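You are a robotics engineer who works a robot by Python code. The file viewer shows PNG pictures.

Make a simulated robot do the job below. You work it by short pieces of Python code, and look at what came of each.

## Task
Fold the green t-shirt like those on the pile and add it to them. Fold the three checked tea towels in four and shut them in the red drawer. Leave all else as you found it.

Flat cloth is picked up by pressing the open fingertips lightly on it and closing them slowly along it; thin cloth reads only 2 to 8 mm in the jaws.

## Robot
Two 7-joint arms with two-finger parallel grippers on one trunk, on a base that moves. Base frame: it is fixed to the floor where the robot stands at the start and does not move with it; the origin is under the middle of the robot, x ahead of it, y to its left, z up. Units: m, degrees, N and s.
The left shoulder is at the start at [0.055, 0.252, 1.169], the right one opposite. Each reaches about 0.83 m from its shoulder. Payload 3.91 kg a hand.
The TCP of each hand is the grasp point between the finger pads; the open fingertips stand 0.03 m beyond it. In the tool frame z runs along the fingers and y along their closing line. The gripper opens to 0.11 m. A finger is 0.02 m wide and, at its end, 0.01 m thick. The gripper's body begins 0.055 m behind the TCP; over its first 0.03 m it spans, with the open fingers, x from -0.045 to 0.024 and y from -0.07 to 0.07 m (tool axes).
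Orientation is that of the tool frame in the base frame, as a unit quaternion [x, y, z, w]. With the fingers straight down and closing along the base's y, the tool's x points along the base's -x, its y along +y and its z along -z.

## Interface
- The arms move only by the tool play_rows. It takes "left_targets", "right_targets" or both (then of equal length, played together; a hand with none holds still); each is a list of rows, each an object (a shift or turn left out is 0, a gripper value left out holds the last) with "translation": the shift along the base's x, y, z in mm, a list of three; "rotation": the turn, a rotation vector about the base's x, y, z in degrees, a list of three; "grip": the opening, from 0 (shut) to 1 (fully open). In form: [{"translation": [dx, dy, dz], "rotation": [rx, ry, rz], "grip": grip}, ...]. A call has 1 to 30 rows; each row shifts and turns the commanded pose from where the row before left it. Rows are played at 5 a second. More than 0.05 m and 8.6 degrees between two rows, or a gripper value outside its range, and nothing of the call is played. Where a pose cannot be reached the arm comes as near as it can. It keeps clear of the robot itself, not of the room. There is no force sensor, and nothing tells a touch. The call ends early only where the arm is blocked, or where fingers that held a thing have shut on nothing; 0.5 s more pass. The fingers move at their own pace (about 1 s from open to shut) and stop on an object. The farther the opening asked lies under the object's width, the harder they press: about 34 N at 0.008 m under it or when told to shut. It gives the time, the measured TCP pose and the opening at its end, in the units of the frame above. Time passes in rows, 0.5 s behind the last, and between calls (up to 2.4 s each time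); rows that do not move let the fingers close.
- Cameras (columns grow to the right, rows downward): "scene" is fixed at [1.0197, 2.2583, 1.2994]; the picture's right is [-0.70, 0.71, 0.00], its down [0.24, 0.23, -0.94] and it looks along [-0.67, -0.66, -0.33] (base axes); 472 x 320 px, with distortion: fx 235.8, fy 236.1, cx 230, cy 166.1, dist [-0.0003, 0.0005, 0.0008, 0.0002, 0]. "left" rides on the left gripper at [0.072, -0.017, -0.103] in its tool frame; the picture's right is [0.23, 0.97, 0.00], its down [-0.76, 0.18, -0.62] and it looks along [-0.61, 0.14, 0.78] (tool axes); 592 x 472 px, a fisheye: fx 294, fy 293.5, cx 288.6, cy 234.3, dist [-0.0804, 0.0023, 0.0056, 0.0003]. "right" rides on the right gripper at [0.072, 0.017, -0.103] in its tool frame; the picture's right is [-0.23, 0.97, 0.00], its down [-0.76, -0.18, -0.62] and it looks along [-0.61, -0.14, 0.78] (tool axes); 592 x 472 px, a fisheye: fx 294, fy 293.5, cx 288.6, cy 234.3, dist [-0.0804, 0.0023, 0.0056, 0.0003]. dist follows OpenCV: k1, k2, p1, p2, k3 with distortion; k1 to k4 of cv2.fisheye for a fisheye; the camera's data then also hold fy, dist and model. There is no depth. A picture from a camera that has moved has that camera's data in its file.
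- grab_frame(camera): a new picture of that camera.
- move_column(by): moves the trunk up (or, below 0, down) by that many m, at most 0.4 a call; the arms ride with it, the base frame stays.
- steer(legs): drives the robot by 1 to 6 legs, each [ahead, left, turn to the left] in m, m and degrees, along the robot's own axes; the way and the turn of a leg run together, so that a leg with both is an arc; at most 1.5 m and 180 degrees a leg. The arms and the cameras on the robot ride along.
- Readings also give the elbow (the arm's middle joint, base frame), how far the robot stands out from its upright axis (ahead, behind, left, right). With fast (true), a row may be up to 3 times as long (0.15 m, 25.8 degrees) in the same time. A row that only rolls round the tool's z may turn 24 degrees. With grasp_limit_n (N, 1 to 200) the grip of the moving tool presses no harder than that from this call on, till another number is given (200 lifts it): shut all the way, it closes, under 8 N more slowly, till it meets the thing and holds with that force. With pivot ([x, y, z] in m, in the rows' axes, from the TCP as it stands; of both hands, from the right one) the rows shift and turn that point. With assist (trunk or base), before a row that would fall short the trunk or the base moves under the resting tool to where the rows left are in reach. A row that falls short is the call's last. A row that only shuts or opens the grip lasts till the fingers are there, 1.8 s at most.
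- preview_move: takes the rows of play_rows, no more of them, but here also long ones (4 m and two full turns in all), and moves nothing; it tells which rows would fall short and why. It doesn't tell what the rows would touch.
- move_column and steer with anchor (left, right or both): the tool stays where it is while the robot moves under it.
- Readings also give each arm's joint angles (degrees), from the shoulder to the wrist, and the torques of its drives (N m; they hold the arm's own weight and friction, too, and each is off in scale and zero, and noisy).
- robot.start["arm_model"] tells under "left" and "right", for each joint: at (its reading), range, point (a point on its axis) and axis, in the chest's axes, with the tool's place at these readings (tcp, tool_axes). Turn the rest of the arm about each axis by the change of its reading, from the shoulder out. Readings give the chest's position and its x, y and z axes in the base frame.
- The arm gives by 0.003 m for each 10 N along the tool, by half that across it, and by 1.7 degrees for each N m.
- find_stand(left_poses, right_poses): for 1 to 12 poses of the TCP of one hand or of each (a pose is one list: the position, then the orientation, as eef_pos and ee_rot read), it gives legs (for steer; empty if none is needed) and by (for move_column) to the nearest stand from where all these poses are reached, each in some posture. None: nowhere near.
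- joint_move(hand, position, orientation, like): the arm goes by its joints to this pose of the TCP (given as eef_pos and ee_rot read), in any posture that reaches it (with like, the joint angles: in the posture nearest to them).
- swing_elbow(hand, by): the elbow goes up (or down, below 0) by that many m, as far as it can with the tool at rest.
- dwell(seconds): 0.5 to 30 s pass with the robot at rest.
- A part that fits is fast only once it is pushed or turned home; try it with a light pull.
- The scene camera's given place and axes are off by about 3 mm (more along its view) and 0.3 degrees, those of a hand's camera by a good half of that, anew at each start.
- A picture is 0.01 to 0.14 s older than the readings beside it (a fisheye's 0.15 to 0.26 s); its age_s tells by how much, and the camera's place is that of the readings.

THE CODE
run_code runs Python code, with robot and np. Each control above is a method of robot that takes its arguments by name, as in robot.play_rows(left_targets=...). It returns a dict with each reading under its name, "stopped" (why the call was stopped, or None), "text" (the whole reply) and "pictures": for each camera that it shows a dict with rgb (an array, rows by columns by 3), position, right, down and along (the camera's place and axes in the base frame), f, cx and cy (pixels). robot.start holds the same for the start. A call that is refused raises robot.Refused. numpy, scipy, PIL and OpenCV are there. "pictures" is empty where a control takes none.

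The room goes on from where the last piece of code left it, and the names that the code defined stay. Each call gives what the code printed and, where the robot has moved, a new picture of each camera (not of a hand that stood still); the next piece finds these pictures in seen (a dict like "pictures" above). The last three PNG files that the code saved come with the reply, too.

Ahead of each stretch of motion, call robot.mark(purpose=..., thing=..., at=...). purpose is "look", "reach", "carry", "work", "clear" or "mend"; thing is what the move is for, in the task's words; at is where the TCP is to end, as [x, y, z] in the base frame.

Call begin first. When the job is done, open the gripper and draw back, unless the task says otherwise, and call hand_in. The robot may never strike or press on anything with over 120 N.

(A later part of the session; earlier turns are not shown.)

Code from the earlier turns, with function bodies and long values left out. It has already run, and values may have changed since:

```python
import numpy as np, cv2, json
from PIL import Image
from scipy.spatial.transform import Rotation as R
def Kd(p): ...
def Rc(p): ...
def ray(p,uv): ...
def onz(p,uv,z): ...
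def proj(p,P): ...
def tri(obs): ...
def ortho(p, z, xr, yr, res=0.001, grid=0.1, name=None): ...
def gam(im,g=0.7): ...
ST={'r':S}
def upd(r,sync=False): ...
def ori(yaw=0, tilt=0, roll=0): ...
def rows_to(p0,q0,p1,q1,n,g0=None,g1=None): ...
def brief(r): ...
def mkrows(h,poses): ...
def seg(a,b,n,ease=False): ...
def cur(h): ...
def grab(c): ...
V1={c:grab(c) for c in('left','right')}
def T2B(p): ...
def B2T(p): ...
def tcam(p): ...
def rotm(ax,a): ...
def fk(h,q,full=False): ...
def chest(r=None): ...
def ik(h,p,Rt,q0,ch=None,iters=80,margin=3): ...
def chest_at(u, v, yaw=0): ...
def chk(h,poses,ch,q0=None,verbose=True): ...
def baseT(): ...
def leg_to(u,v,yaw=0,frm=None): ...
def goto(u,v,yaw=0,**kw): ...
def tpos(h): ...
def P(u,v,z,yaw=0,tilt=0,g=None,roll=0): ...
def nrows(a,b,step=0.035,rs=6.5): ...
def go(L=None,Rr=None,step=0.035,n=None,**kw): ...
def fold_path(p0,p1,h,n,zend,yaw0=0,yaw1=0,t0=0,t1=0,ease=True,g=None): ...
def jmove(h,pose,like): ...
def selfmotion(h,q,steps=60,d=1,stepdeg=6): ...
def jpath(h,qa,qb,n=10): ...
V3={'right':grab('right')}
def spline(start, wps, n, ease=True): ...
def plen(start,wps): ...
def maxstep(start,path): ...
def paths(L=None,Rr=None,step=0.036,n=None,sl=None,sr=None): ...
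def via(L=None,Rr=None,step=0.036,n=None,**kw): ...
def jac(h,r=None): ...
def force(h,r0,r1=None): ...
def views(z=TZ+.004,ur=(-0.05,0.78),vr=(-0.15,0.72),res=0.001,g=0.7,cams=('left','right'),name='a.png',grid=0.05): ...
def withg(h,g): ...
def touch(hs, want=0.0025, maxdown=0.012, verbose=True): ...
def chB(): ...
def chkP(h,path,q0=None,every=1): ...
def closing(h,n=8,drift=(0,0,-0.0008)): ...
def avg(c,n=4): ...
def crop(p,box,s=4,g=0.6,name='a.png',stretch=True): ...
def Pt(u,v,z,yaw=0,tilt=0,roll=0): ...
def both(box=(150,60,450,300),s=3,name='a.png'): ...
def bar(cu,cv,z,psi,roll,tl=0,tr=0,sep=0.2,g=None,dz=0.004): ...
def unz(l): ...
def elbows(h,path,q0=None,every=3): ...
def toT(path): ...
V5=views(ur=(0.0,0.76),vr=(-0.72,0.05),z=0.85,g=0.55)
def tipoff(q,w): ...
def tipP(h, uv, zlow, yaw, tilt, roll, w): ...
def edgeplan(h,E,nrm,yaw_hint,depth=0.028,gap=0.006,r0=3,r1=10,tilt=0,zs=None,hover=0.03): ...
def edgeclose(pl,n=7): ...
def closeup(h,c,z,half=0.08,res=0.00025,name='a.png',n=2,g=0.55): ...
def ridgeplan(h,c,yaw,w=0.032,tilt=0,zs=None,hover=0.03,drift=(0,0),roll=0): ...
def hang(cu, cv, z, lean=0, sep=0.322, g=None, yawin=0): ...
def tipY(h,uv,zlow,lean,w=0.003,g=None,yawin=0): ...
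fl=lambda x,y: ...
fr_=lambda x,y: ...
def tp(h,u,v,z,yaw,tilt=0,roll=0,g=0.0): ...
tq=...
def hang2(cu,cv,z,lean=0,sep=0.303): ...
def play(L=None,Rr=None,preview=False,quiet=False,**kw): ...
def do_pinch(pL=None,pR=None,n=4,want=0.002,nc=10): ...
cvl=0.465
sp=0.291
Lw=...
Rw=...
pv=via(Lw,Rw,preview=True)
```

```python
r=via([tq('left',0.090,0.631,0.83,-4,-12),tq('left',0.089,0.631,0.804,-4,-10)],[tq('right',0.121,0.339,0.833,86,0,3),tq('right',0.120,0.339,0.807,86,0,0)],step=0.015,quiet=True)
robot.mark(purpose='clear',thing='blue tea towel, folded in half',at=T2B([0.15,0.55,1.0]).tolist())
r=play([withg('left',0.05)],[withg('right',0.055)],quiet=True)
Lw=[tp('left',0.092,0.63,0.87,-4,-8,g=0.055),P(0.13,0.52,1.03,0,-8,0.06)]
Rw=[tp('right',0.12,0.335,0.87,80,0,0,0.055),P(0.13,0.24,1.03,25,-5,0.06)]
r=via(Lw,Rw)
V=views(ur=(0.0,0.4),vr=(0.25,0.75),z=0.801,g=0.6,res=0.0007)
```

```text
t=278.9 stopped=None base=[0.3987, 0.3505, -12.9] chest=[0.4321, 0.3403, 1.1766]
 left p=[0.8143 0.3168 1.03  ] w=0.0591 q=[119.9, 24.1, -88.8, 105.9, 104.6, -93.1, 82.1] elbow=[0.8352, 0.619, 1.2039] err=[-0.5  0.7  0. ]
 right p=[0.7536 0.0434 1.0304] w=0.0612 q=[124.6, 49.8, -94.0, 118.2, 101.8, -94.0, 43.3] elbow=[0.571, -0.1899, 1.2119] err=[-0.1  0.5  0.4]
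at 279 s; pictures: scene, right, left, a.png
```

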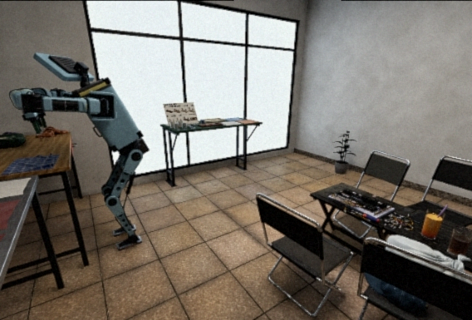

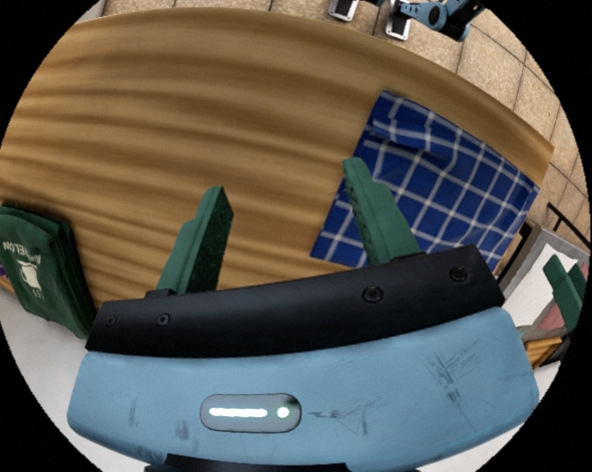

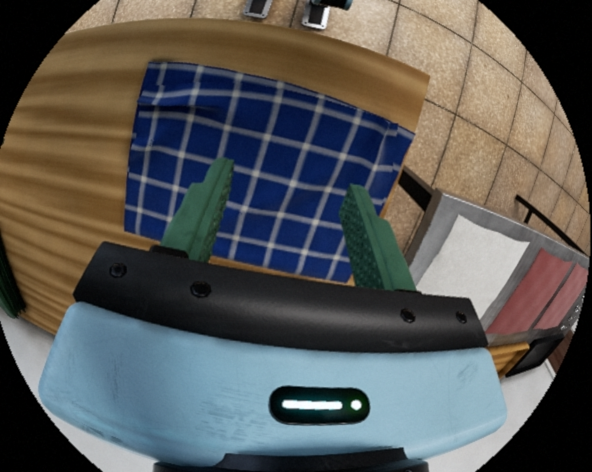

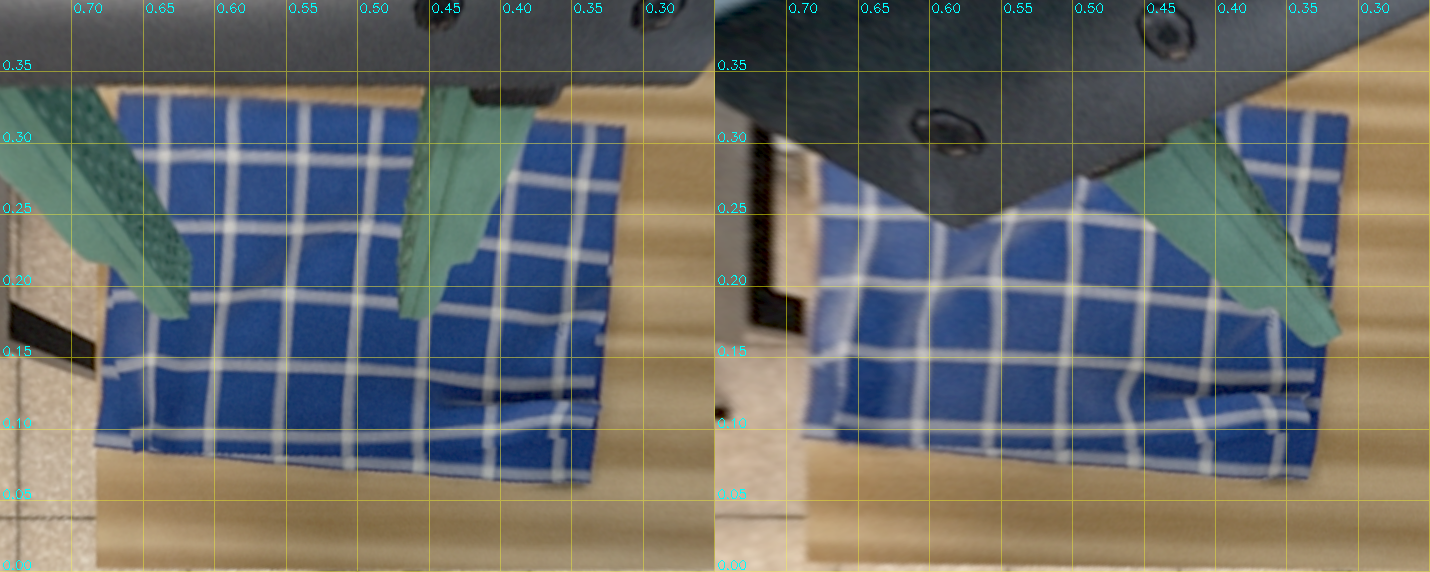

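```python
ims=[]
for p in (V1['right'],V5['right'],V3['right']):
    ims.append(gam(ortho(tcam(p),0.82,(-0.02,0.68),(-0.74,-0.38),0.0006,0.05),0.5))
Image.fromarray(np.hstack(ims)).save('a.png')
```

```text
at 279 s; pictures: a.png
```

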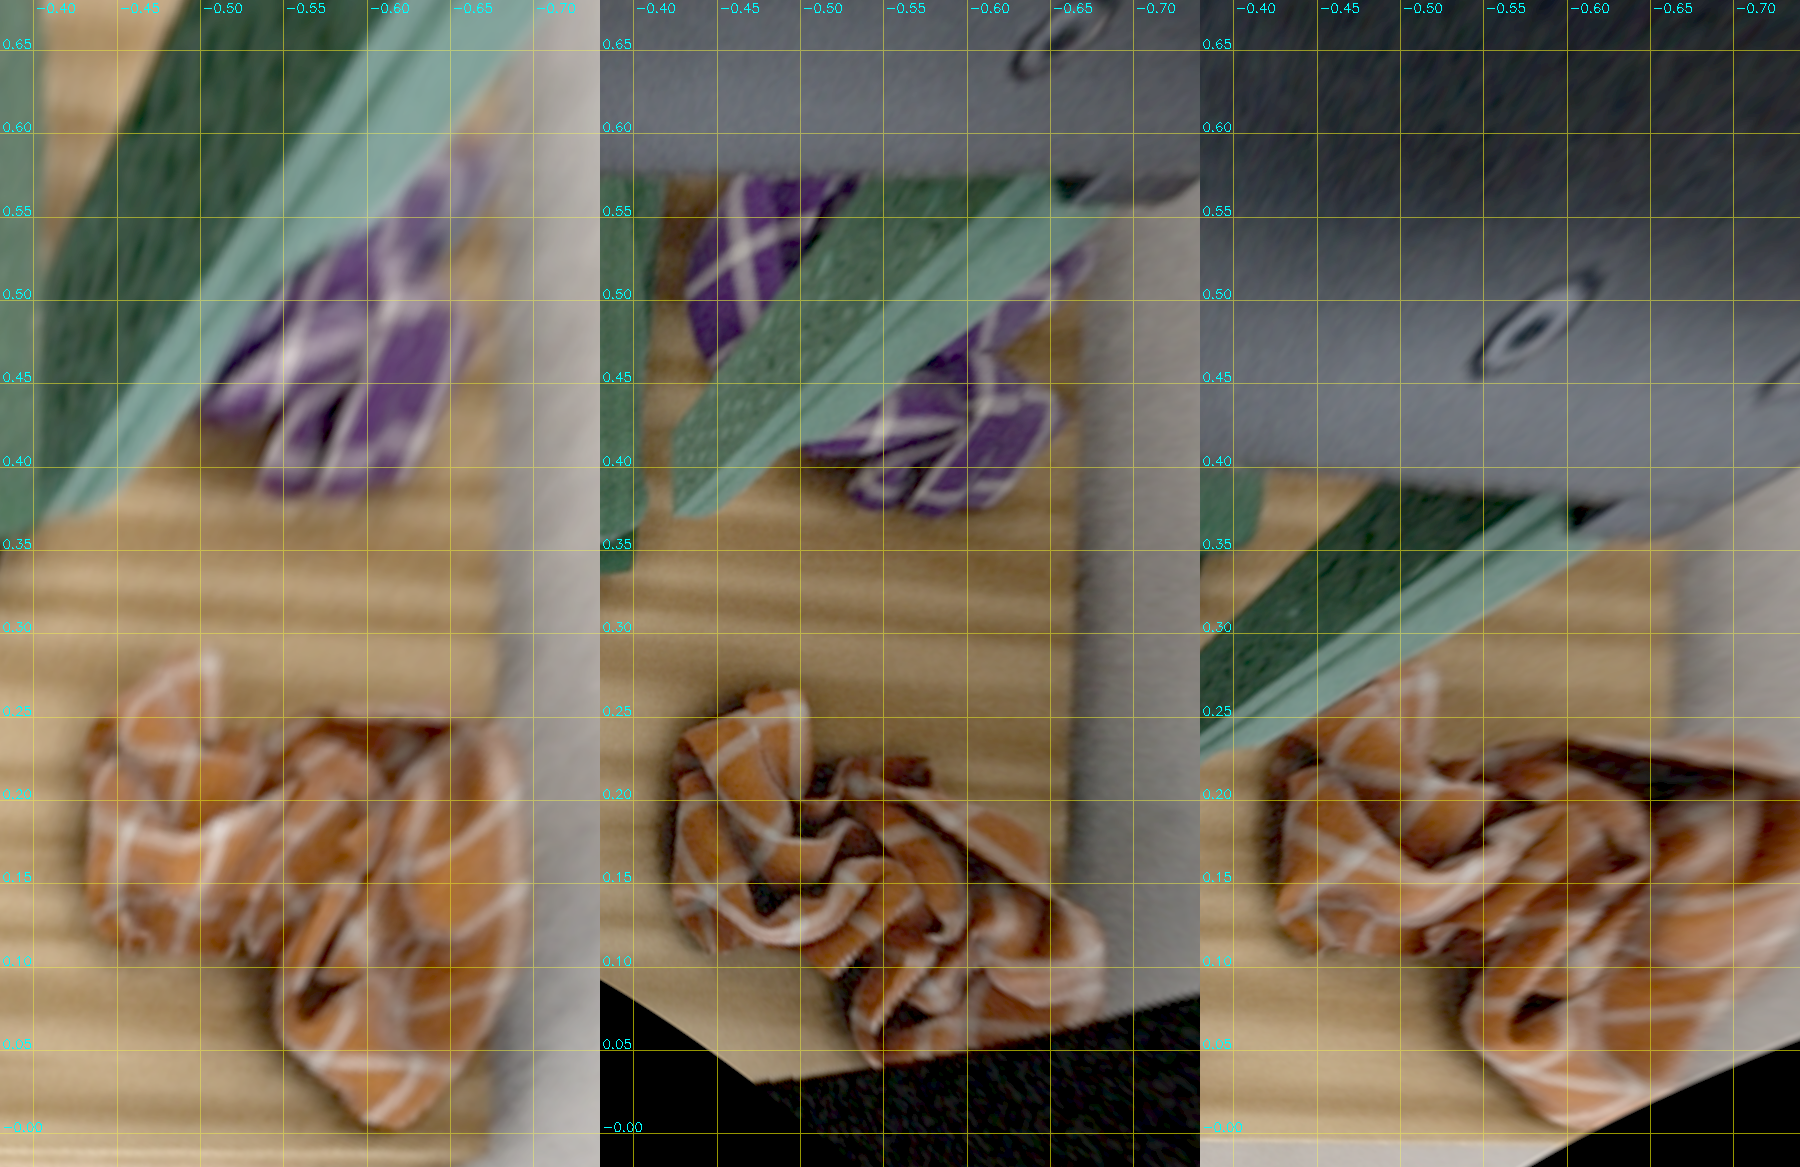

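```python
QR=np.array(ST['r']['right_joint angles']);QL=np.array(ST['r']['left_joint angles'])
for bs in((-0.25,-0.03,-15),(-0.28,-0.05,-20),(-0.22,0.0,-20)):
    ch=chest_at(*bs); print(bs)
    chk('right',[Pt(0.2,-0.35,1.0,0,-5),Pt(0.19,-0.50,0.98,0,-5),Pt(0.26,-0.48,0.83,0,0),Pt(0.22,-0.57,0.83,0,10),Pt(0.05,-0.6,0.83,0,0)],ch,QR)
```

```text
(-0.25, -0.03, -15)
right [ 0.2  -0.35  1.  ] [120.  37. -96.  93.  99. -91.  41.] e=0.0mm 0.0deg elbow [-0.03 -0.53  1.2 ]
right [ 0.19 -0.5   0.98] [119.  49. -98.  84.  95. -91.  20.] e=0.0mm 0.0deg elbow [-0.09 -0.58  1.19]
right [ 0.26 -0.48  0.83] [ 104.   35. -100.   63.   90.  -72.   14.] e=0.2mm 0.0deg elbow [-0.03 -0.52  1.11]
right [ 0.22 -0.57  0.83] [102.  51. -99.  73.  87. -61.   8.] e=0.0mm 0.0deg elbow [-0.1  -0.58  1.12]
right [ 0.05 -0.6   0.83] [ 104.   75. -104.   98.   84.  -67.   10.] e=0.2mm 0.0deg elbow [-0.23 -0.62  1.14]
(-0.28, -0.05, -20)
right [ 0.2  -0.35  1.  ] [119.  22. -96.  78.  99. -92.  36.] e=0.1mm 0.0deg elbow [-0.05 -0.51  1.2 ]
right [ 0.19 -0.5   0.98] [118.  34. -97.  71.  96. -91.  16.] e=0.0mm 0.0deg elbow [-0.1  -0.56  1.19]
right [ 0.26 -0.48  0.83] [103.  17. -99.  42.  92. -74.   6.] e=0.1mm 0.0deg elbow [-0.04 -0.48  1.1 ]
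right [ 0.22 -0.57  0.83] [102.  35. -98.  59.  89. -63.   5.] e=0.1mm 0.0deg elbow [-0.11 -0.56  1.11]
right [ 0.05 -0.6   0.83] [ 104.   61. -103.   91.   85.  -69.   12.] e=0.0mm 0.0deg elbow [-0.24 -0.63  1.13]
(-0.22, 0.0, -20)
right [ 0.2  -0.35  1.  ] [120.  36. -96.  94.  98. -92.  38.] e=0.0mm 0.0deg elbow [-0.04 -0.51  1.2 ]
right [ 0.19 -0.5   0.98] [118.  47. -98.  82.  95. -91.  15.] e=0.1mm 0.0deg elbow [-0.1  -0.55  1.19]
right [ 0.26 -0.48  0.83] [ 103.   33. -100.   61.   90.  -73.   10.] e=0.2mm 0.0deg elbow [-0.03 -0.5   1.11]
right [ 0.22 -0.57  0.83] [102.  47. -98.  69.  88. -62.   2.] e=0.0mm 0.0deg elbow [-0.11 -0.55  1.11]
right [ 0.05 -0.6   0.83] [ 103.   71. -103.   94.   85.  -68.    4.] e=0.2mm 0.0deg elbow [-0.24 -0.59  1.14]
at 279 s; pictures: none, as the robot has not moved
```

```python
robot.mark(purpose='reach',thing='orange tea towel, a corner',at=T2B([0.24,-0.5,0.84]).tolist())
r=goto(-0.24,-0.02,-18)
V6={c:avg(c,3) for c in('left','right')}
r=via(None,[P(0.205,-0.515,0.975,0,-18,0.085)]); print(B2T(r['right_elbow']))
V7=avg('right',6); crop(V7,(130,20,470,300),4,0.6)
```

```text
t=283.6 stopped=None base=[0.336, -0.1439, -29.9] chest=[0.3658, -0.1599, 1.1767]
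 left p=[ 0.7242 -0.2948  1.03  ] w=0.0591 q=[119.9, 24.1, -88.9, 106.0, 104.6, -93.1, 82.1] elbow=[0.8341, -0.013, 1.2038] err=[0. 0. 0.]
 right p=[ 0.5858 -0.539   1.0302] w=0.0612 q=[124.6, 49.8, -94.0, 118.2, 101.8, -94.0, 43.1] elbow=[0.3421, -0.708, 1.212] err=[0. 0. 0.]
baseT [ -0.2369  -0.0334 -17.3   ]
t=285.3 stopped=None base=[0.336, -0.1441, -29.9] chest=[0.3659, -0.1606, 1.177]
 left p=[ 0.7243 -0.2957  1.0299] w=0.0591 q=[119.8, 24.1, -88.9, 106.0, 104.5, -93.1, 82.1] elbow=[0.8341, -0.013, 1.2038] err=[ 0.1 -0.9 -0.1]
 right p=[ 0.6619 -0.711   0.9748] w=0.0852 q=[117.1, 37.0, -99.6, 65.2, 99.0, -102.2, 10.6] elbow=[0.4141, -0.6819, 1.182] err=[-0.3 -0.7 -0.2]
[-0.0433 -0.5414  1.182 ]
at 285 s; pictures: scene, right, left, a.png
```

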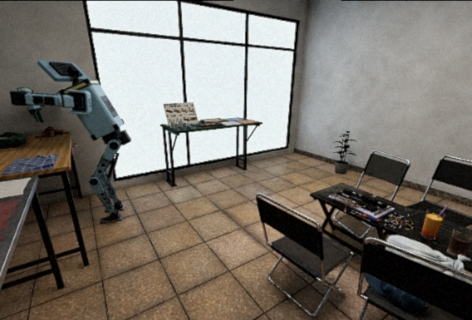

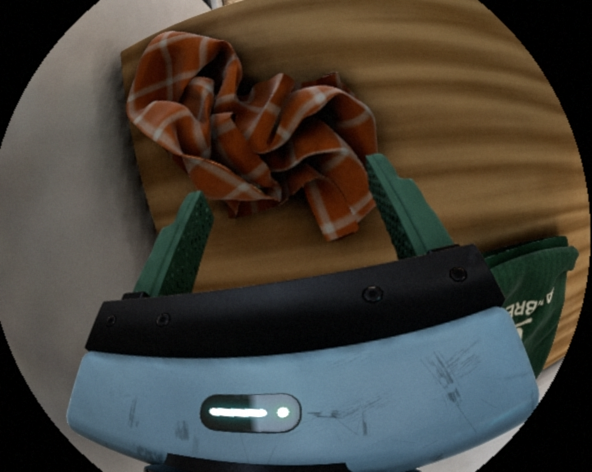

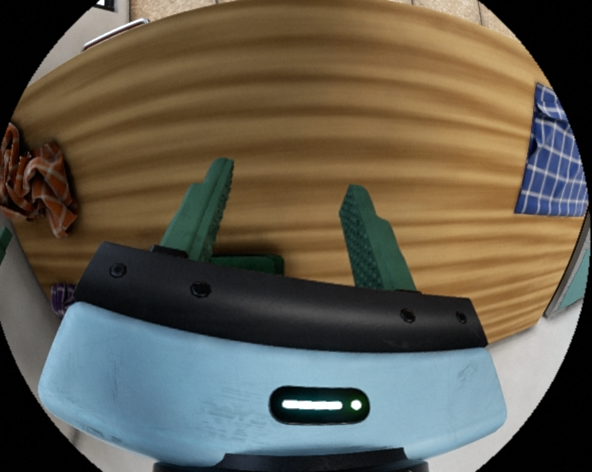

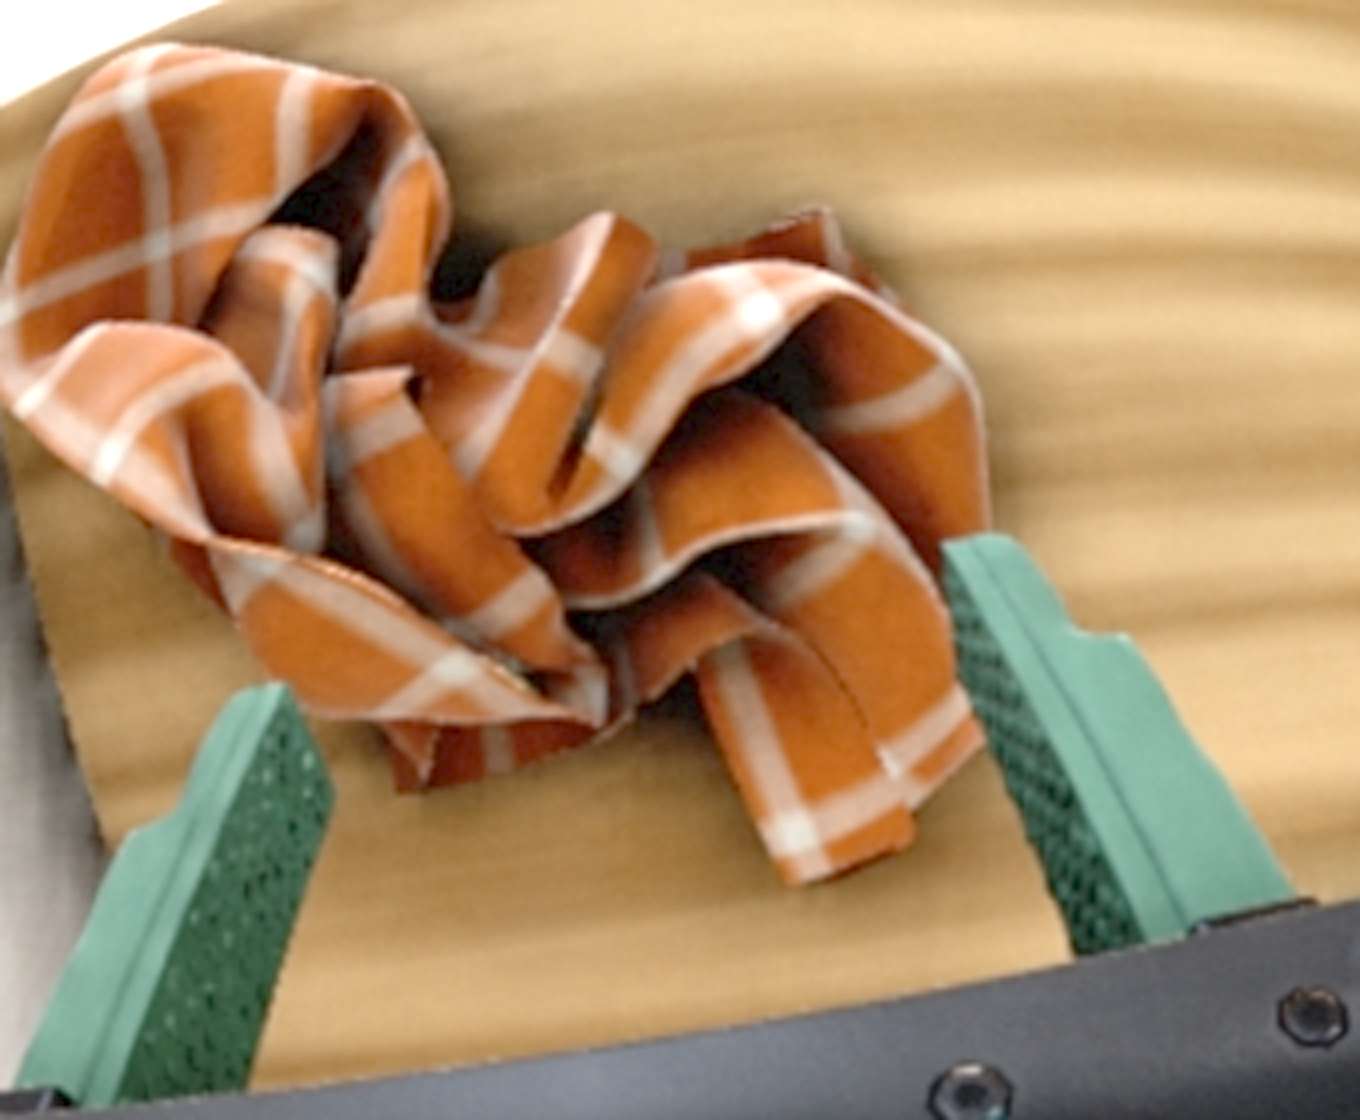

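```python
t7=tcam(V7); t6=tcam(V6['right']); t5=tcam(V5['right'])
c7=lambda x,y:(130+x/4-0.375,20+y/4-0.375)
for z in(0.82,0.84,0.86):
    print(z,onz(t7,c7(790,882),z),proj(t6,onz(t7,c7(790,882),z)),proj(t5,onz(t7,c7(790,882),z)))
a=crop(V6['right'],(40,90,240,290),5,0.6,name=None);b=crop(V5['right'],(10,10,210,210),5,0.6,name=None)
Image.fromarray(np.hstack([a,b])).save('a.png')
```

```text
0.82 [[ 0.2811 -0.5033  0.82  ]] [[207.8661 262.3741]] [[129.4747 152.8322]]
0.84 [[ 0.2729 -0.503   0.84  ]] [[203.435  266.8254]] [[121.1028 153.7178]]
0.86 [[ 0.2647 -0.5026  0.86  ]] [[198.5942 271.7123]] [[112.086  154.7544]]
at 285 s; pictures: a.png
```

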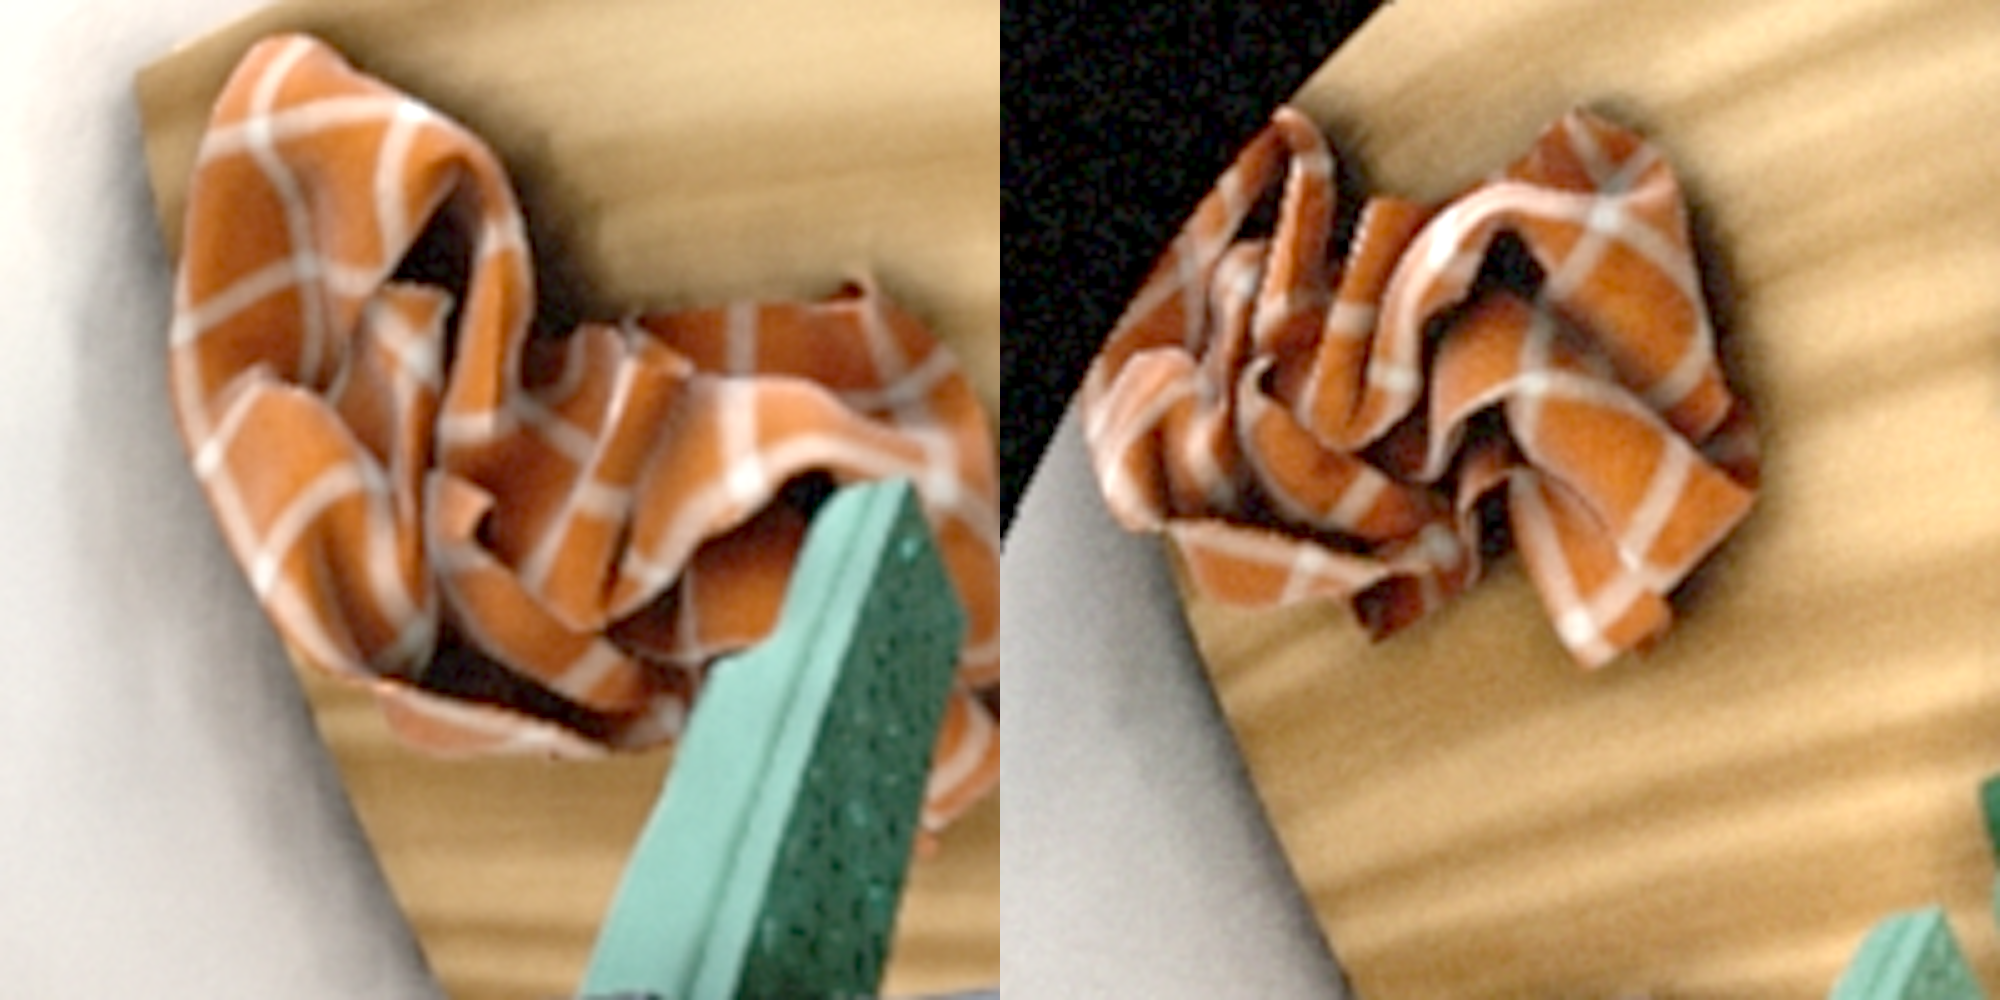

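```python
r=via(None,[tp('right',0.275,-0.488,0.868,0,-12,0,0.062)])
V8=avg('right',6); t8=tcam(V8); crop(V8,(130,20,470,300),4,0.6)
```

```text
t=286.5 stopped=None base=[0.336, -0.1441, -29.9] chest=[0.3658, -0.1606, 1.1771]
 left p=[ 0.7242 -0.2958  1.0302] w=0.0591 q=[119.8, 24.1, -88.9, 106.0, 104.5, -93.1, 82.1] elbow=[0.8341, -0.013, 1.2038] err=[ 0.  -1.   0.2]
 right p=[ 0.7421 -0.7006  0.8995] w=0.0621 q=[108.3, 21.0, -97.7, 40.8, 94.7, -92.2, 2.7] elbow=[0.4878, -0.6271, 1.1359] err=[-0.4 -0.   0.1]
at 286 s; pictures: scene, right, a.png
```

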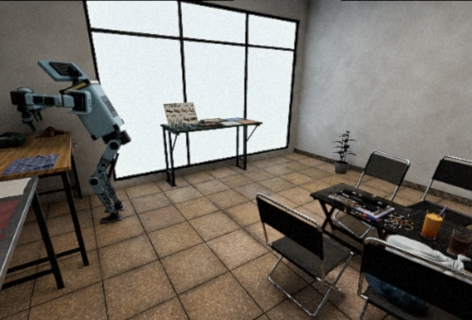

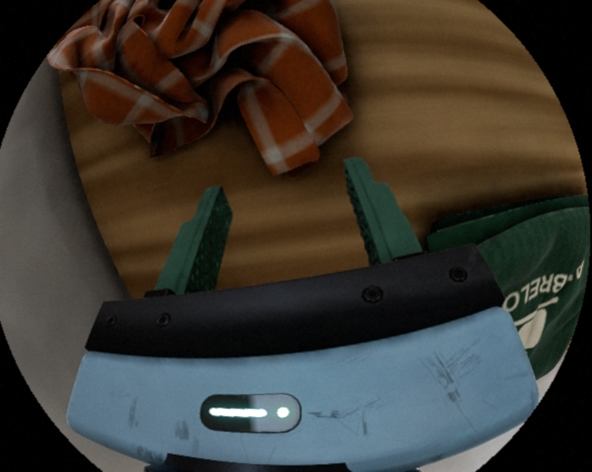

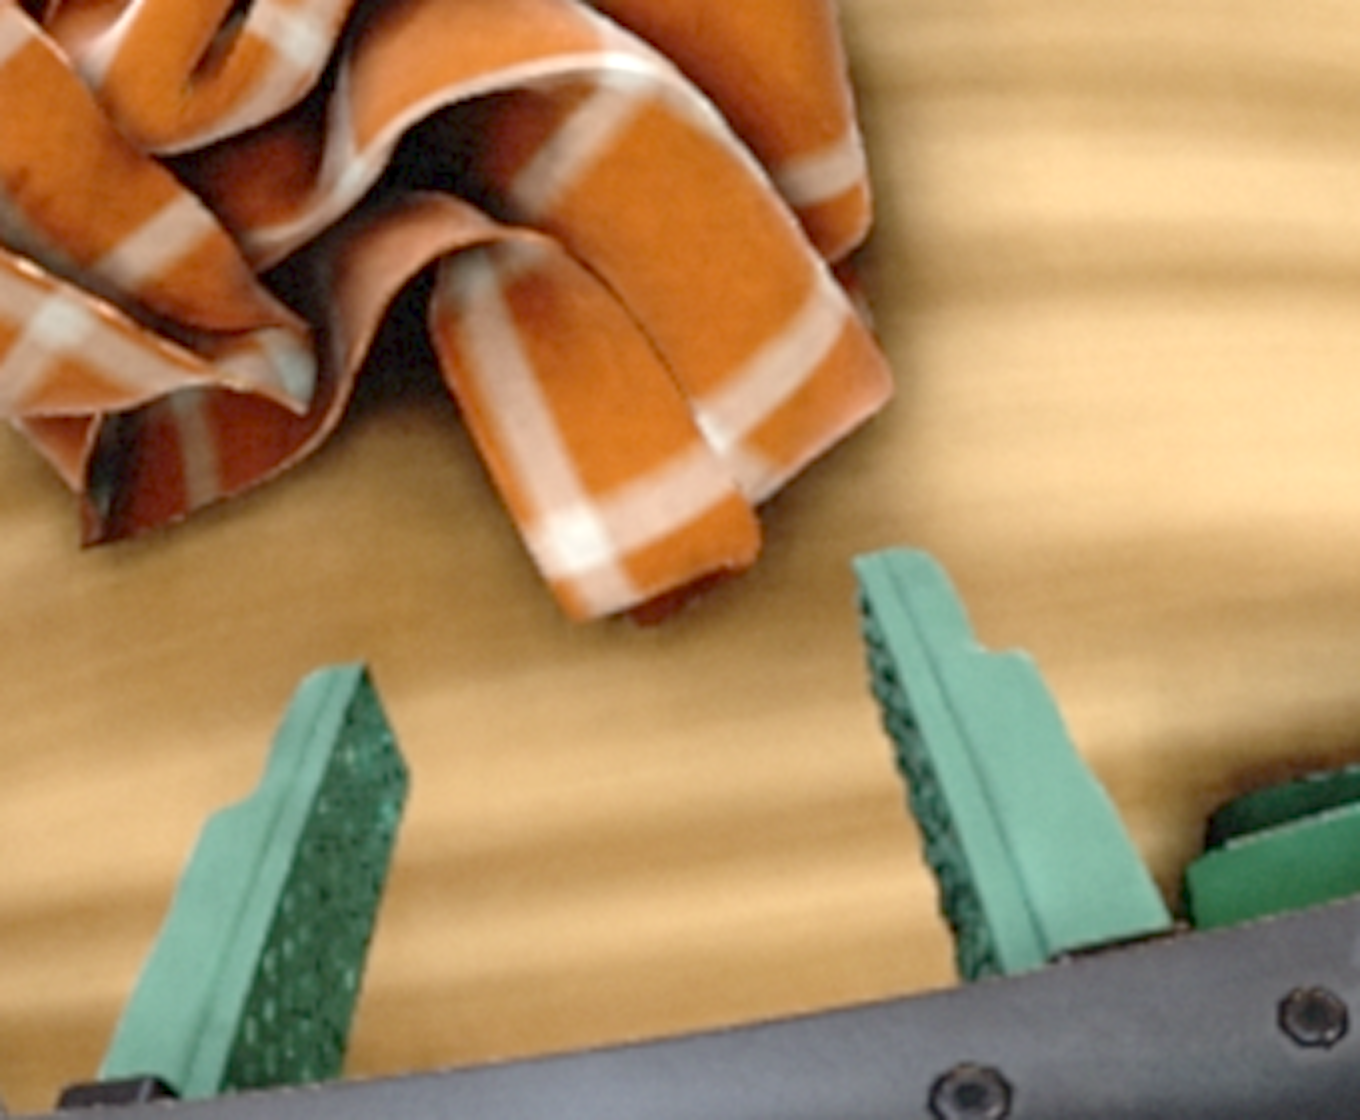

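```python
for nm,a,b in(('corner',(912,845),(757,560)),('fold end',(790,882),(578,620)),('cross',(792,835),(575,542)),('lower cross',(890,765),(718,440)),('lower end',(982,745),(890,392)),('b',(400,792),(85,547))):
    X,e=tri([(t7,c7(*a)),(t8,c7(*b))]); print(nm,X,np.round(e[0],4))
```

```text
corner [ 0.2742 -0.4705  0.8256] 0.0013
fold end [ 0.2794 -0.5023  0.8219] 0.0013
cross [ 0.2651 -0.4993  0.8268] 0.0017
lower cross [ 0.2531 -0.4727  0.8248] 0.0015
lower end [ 0.2487 -0.4481  0.8367] 0.0044
b [ 0.2417 -0.6009  0.8031] 0.001
at 286 s; pictures: none, as the robot has not moved
```

```python
r=via(None,[tp('right',0.269,-0.486,0.84,3,-5,0,0.05),tp('right',0.268,-0.486,0.805,3,0,0,0.05)],step=0.02,quiet=True)
r=play(None,closing('right',6,(0,0,0))); crop(avg('right',2),(150,40,450,280),3)
```

```text
t=289.8 stopped=None base=[0.336, -0.1441, -29.9] chest=[0.3657, -0.1601, 1.1772]
 left p=[ 0.7241 -0.2953  1.0299] w=0.0591 q=[119.7, 24.2, -88.9, 105.9, 104.5, -93.0, 82.1] elbow=[0.8341, -0.013, 1.2038] err=[-0.1 -0.5 -0.1]
 right p=[ 0.7303 -0.6959  0.8378] w=0.0054 q=[103.9, 32.0, -99.3, 61.0, 89.7, -73.2, 9.8] elbow=[0.4349, -0.6651, 1.1148] err=[ 0.3 -0.1  2.8]
at 290 s; pictures: scene, right, a.png
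```

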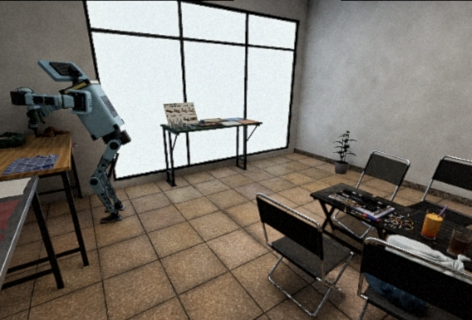

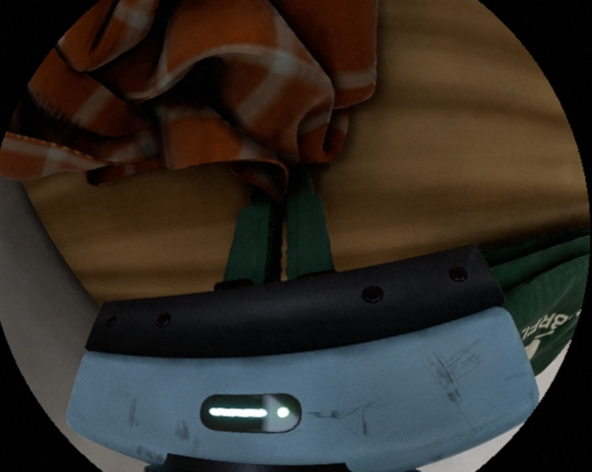

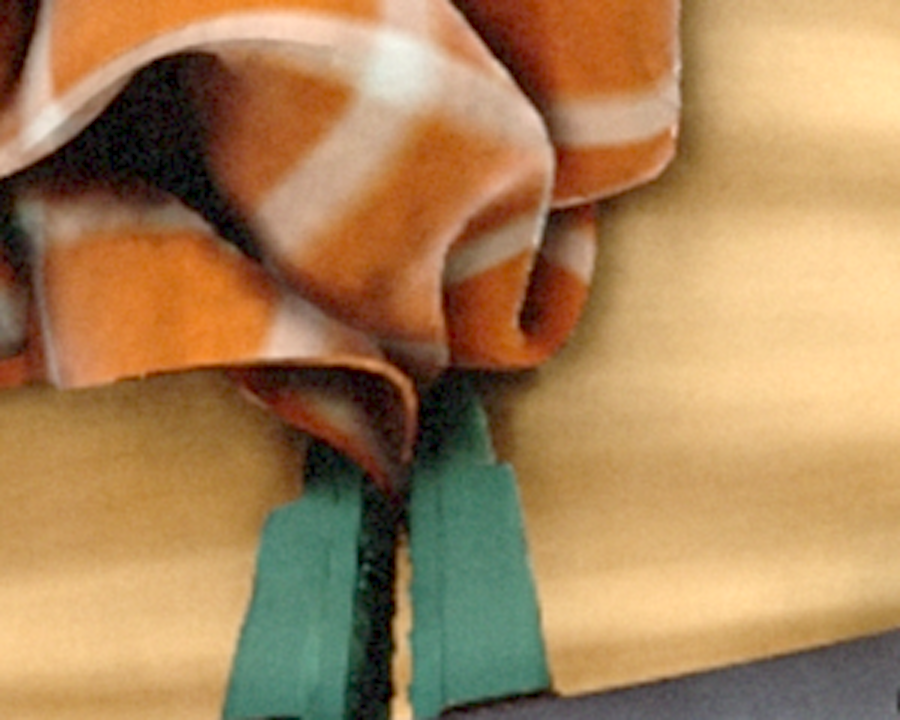

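```python
def Pr(x,y,z,yaw=0,tilt=0,g=None,roll=0,base=None):
    b=baseT() if base is None else base; p=R.from_euler('z',b[2],degrees=True).apply([x,y,0])
    return P(b[0]+p[0],b[1]+p[1],z,yaw+b[2],tilt,g,roll)
Rw=[P(0.255,-0.47,0.93,0,3),Pr(0.56,-0.22,1.18,8,20),Pr(0.50,-0.16,1.42,0,48)]
Lw=[Pr(0.40,0.17,1.04,-30,25,0.06),Pr(0.42,0.16,1.04,-70,72,0.06)]
a,b=paths(Lw,Rw); pv=play(a,b,preview=True); elbows('right',b,every=5); elbows('left',a,every=10)
if 'every row' in pv['text']:
    robot.mark(purpose='carry',thing='orange tea towel',at=Rw[-1][0].tolist())
    r=play(a,b)
```

```text
PREVIEW every row is in reach
right 1 [ 0.265 -0.483  0.856] [106.  34. -99.  65.  90. -74.  12.] 0.0mm elbow [-0.032 -0.528  1.125]
right 6 [ 0.247 -0.45   1.025] [121.  43. -94.  87.  91. -83.  31.] 0.0mm elbow [-0.071 -0.561  1.203]
right 11 [ 0.225 -0.394  1.237] [140.  41. -86.  95.  92. -93.  49.] 0.0mm elbow [-0.09  -0.547  1.294]
right 16 [ 0.197 -0.342  1.4  ] [156.  33. -81.  91.  88. -97.  57.] 0.0mm elbow [-0.104 -0.503  1.372]
right 17 [ 0.193 -0.335  1.42 ] [158.  32. -80.  90.  87. -98.  58.] 0.0mm elbow [-0.106 -0.495  1.381]
left 1 [ 0.177 -0.083  1.031] [120.  27. -89. 110. 102. -92.  80.] 0.0mm elbow [0.219 0.22  1.206]
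left 11 [0.204 0.01  1.04 ] [110.  71. -85. 141.  73. -48.  30.] 0.1mm elbow [0.109 0.443 1.162]
left 17 [ 0.212 -0.006  1.04 ] [ 92.  75. -81. 130. 124. -19. -48.] 0.1mm elbow [0.086 0.459 1.131]
t=293.7 stopped=None base=[0.336, -0.1441, -29.9] chest=[0.3659, -0.1606, 1.1763]
 left p=[ 0.7799 -0.2152  1.0399] w=0.0591 q=[90.2, 74.6, -78.3, 130.6, 122.1, -19.4, -46.8] elbow=[0.758, 0.2659, 1.1269] err=[ 0.  -0.4 -0.1]
 right p=[ 0.69   -0.532   1.4199] w=0.0054 q=[158.2, 31.8, -80.6, 90.0, 86.9, -97.7, 57.9] elbow=[0.3629, -0.623, 1.3811] err=[ 0.3  0.  -0.1]
at 294 s; pictures: scene, right, left
```

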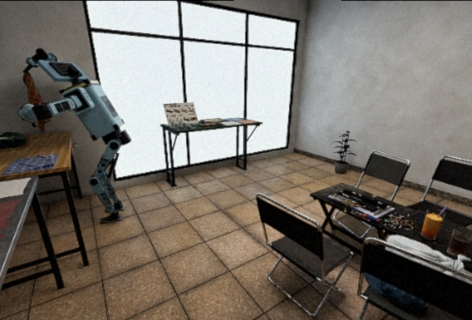

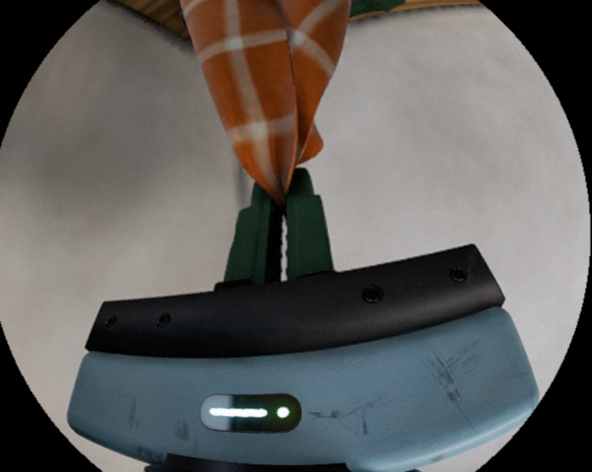

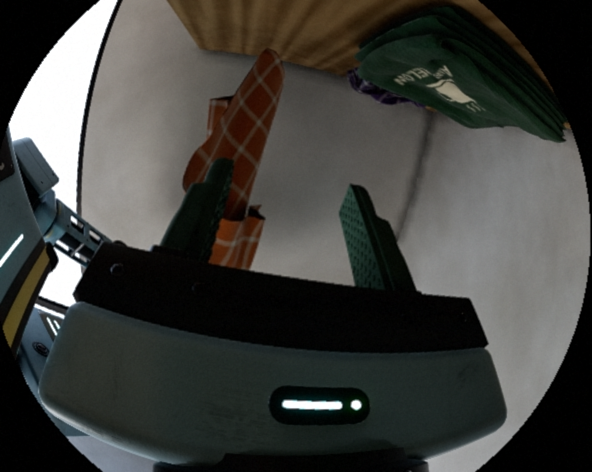

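```python
def upright(p,target,f=900,W=700,H=1000,g=0.55,zmarks=True,stretch=True):
    # p: table-frame camera; virtual pinhole looking at target, world z up
    o=np.array(p['position']); d=np.array(target,float)-o; dist=np.linalg.norm(d); d/=dist
    rt=np.cross(d,[0,0,1.]); rt/=np.linalg.norm(rt); dn=np.cross(d,rt)
    X,Y=np.meshgrid((np.arange(W)-W/2)/f,(np.arange(H)-H/2)/f)
    D=d+X[...,None]*rt+Y[...,None]*dn
    uv=proj(p,o+D.reshape(-1,3)).astype(np.float32)
    im=cv2.remap(np.ascontiguousarray(p['rgb']),uv[:,0].reshape(H,W),uv[:,1].reshape(H,W),cv2.INTER_CUBIC).astype(float)
    if stretch: im=im/np.percentile(im,99)*255
    im=gam(np.clip(im,0,255),g)
    vc=dict(position=o,right=rt,down=dn,along=d,f=f,fy=f,cx=W/2,cy=H/2,dist=np.zeros(5),model='radial',rgb=im)
    if zmarks:
        im=im.copy()
        for z in np.arange(0.8,1.45,0.05):
            q=proj(vc,[target[0],target[1],z])[0]
            if 0<q[1]<H: cv2.putText(im,'%.2f -'%z,(2,int(q[1])+4),0,0.45,(0,0,255),1)
    return im,vc
HL=tcam(avg('left',6)); HS=tcam(avg('scene',10))
tip=tpos('right')+np.array([0.02,0,0]); print(tip)
a,vcA=upright(HL,[tip[0],tip[1],1.02],f=1100); b,vcS=upright(HS,[tip[0],tip[1],1.1],f=3600,W=500)
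Image.fromarray(np.hstack([a,b])).save('a.png')
```

```text
[ 0.2132 -0.3349  1.4199]
at 296 s; pictures: a.png
```

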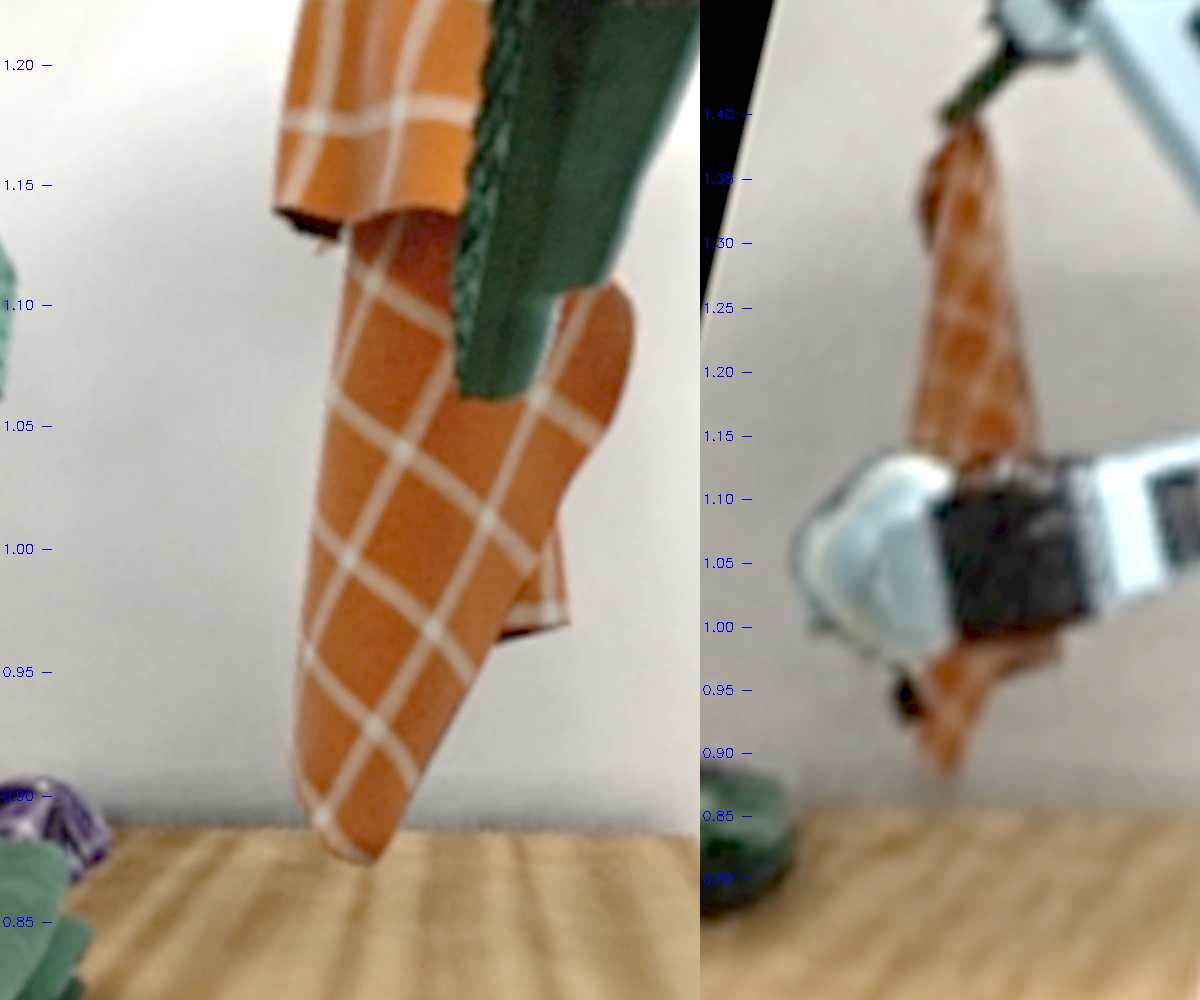

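```python
r=goto(-0.29,0.08,0)
p,q,g=cur('right')
def rolled(q,deg): return q*R.from_euler('z',deg,degrees=True)
pa=Pr(0.50,-0.16,1.39,0,42)
n=9; path=[]
for i,s in enumerate(seg((p,q,None),pa,n)): path.append((s[0],rolled(s[1],-90*(i+1)/n*1.0),None))
print(maxstep(cur('right'),path))
Lp=seg(cur('left'),Pr(0.45,0.14,1.09,-76,82,0.06),n,True)
n=12; path=[(s[0],rolled(s[1],-90*(i+1)/n),None) for i,s in enumerate(seg((p,q,None),pa,n))]
Lp=seg(cur('left'),Pr(0.45,0.14,1.09,-76,82,0.06),n,True)
pv=play(Lp,path,preview=True)
if 'every row' in pv['text']:
    r=play(Lp,path)
def hangviews(zc=1.1,name='a.png',f=1000,holder='right',other='left'):
    global HL,HS,HR,vcA,vcS
    HL=tcam(avg(other,6)); HS=tcam(avg('scene',10)); HR=tcam(avg(holder,6))
    tip=B2T(np.array(ST['r'][holder+'_eef_pos'])+R.from_quat(ST['r'][holder+'_ee_rot']).apply([0,0,0.03])); print('tip',tip)
    a,vcA=upright(HL,[tip[0],tip[1],zc],f=f); b,vcS=upright(HS,[tip[0],tip[1],1.1],f=3400,W=450)
    Image.fromarray(np.hstack([a,b])).save(name)
hangviews(1.08)
```

```text
t=300.0 stopped=None base=[0.3078, -0.0192, -12.8] chest=[0.3425, -0.0289, 1.1762]
 left p=[0.7542 0.0393 1.0399] w=0.0591 q=[90.2, 74.6, -78.3, 130.7, 122.0, -19.4, -46.6] elbow=[0.5941, 0.4942, 1.128] err=[0. 0. 0.]
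 right p=[ 0.76   -0.2902  1.4195] w=0.0054 q=[158.2, 31.8, -80.6, 90.0, 86.9, -97.7, 57.9] elbow=[0.4739, -0.471, 1.3811] err=[0. 0. 0.]
baseT [-0.2916  0.0822 -0.2   ]
1.1827334474231626
PREVIEW every row is in reach
t=302.8 stopped=None base=[0.3077, -0.0191, -12.8] chest=[0.3425, -0.0284, 1.1763]
 left p=[0.7773 0.0177 1.0897] w=0.0591 q=[82.2, 67.4, -63.3, 122.9, 141.2, -26.2, -63.3] elbow=[0.6169, 0.4719, 1.101] err=[-0.3  0.1 -0.3]
 right p=[ 0.7602 -0.2847  1.3896] w=0.0051 q=[156.1, 31.7, -81.2, 90.8, 90.7, -99.0, -30.7] elbow=[0.482, -0.4722, 1.3742] err=[ 0.3  1.3 -0.4]
tip [ 0.2278 -0.0783  1.3673]
at 303 s; pictures: scene, right, left, a.png
```

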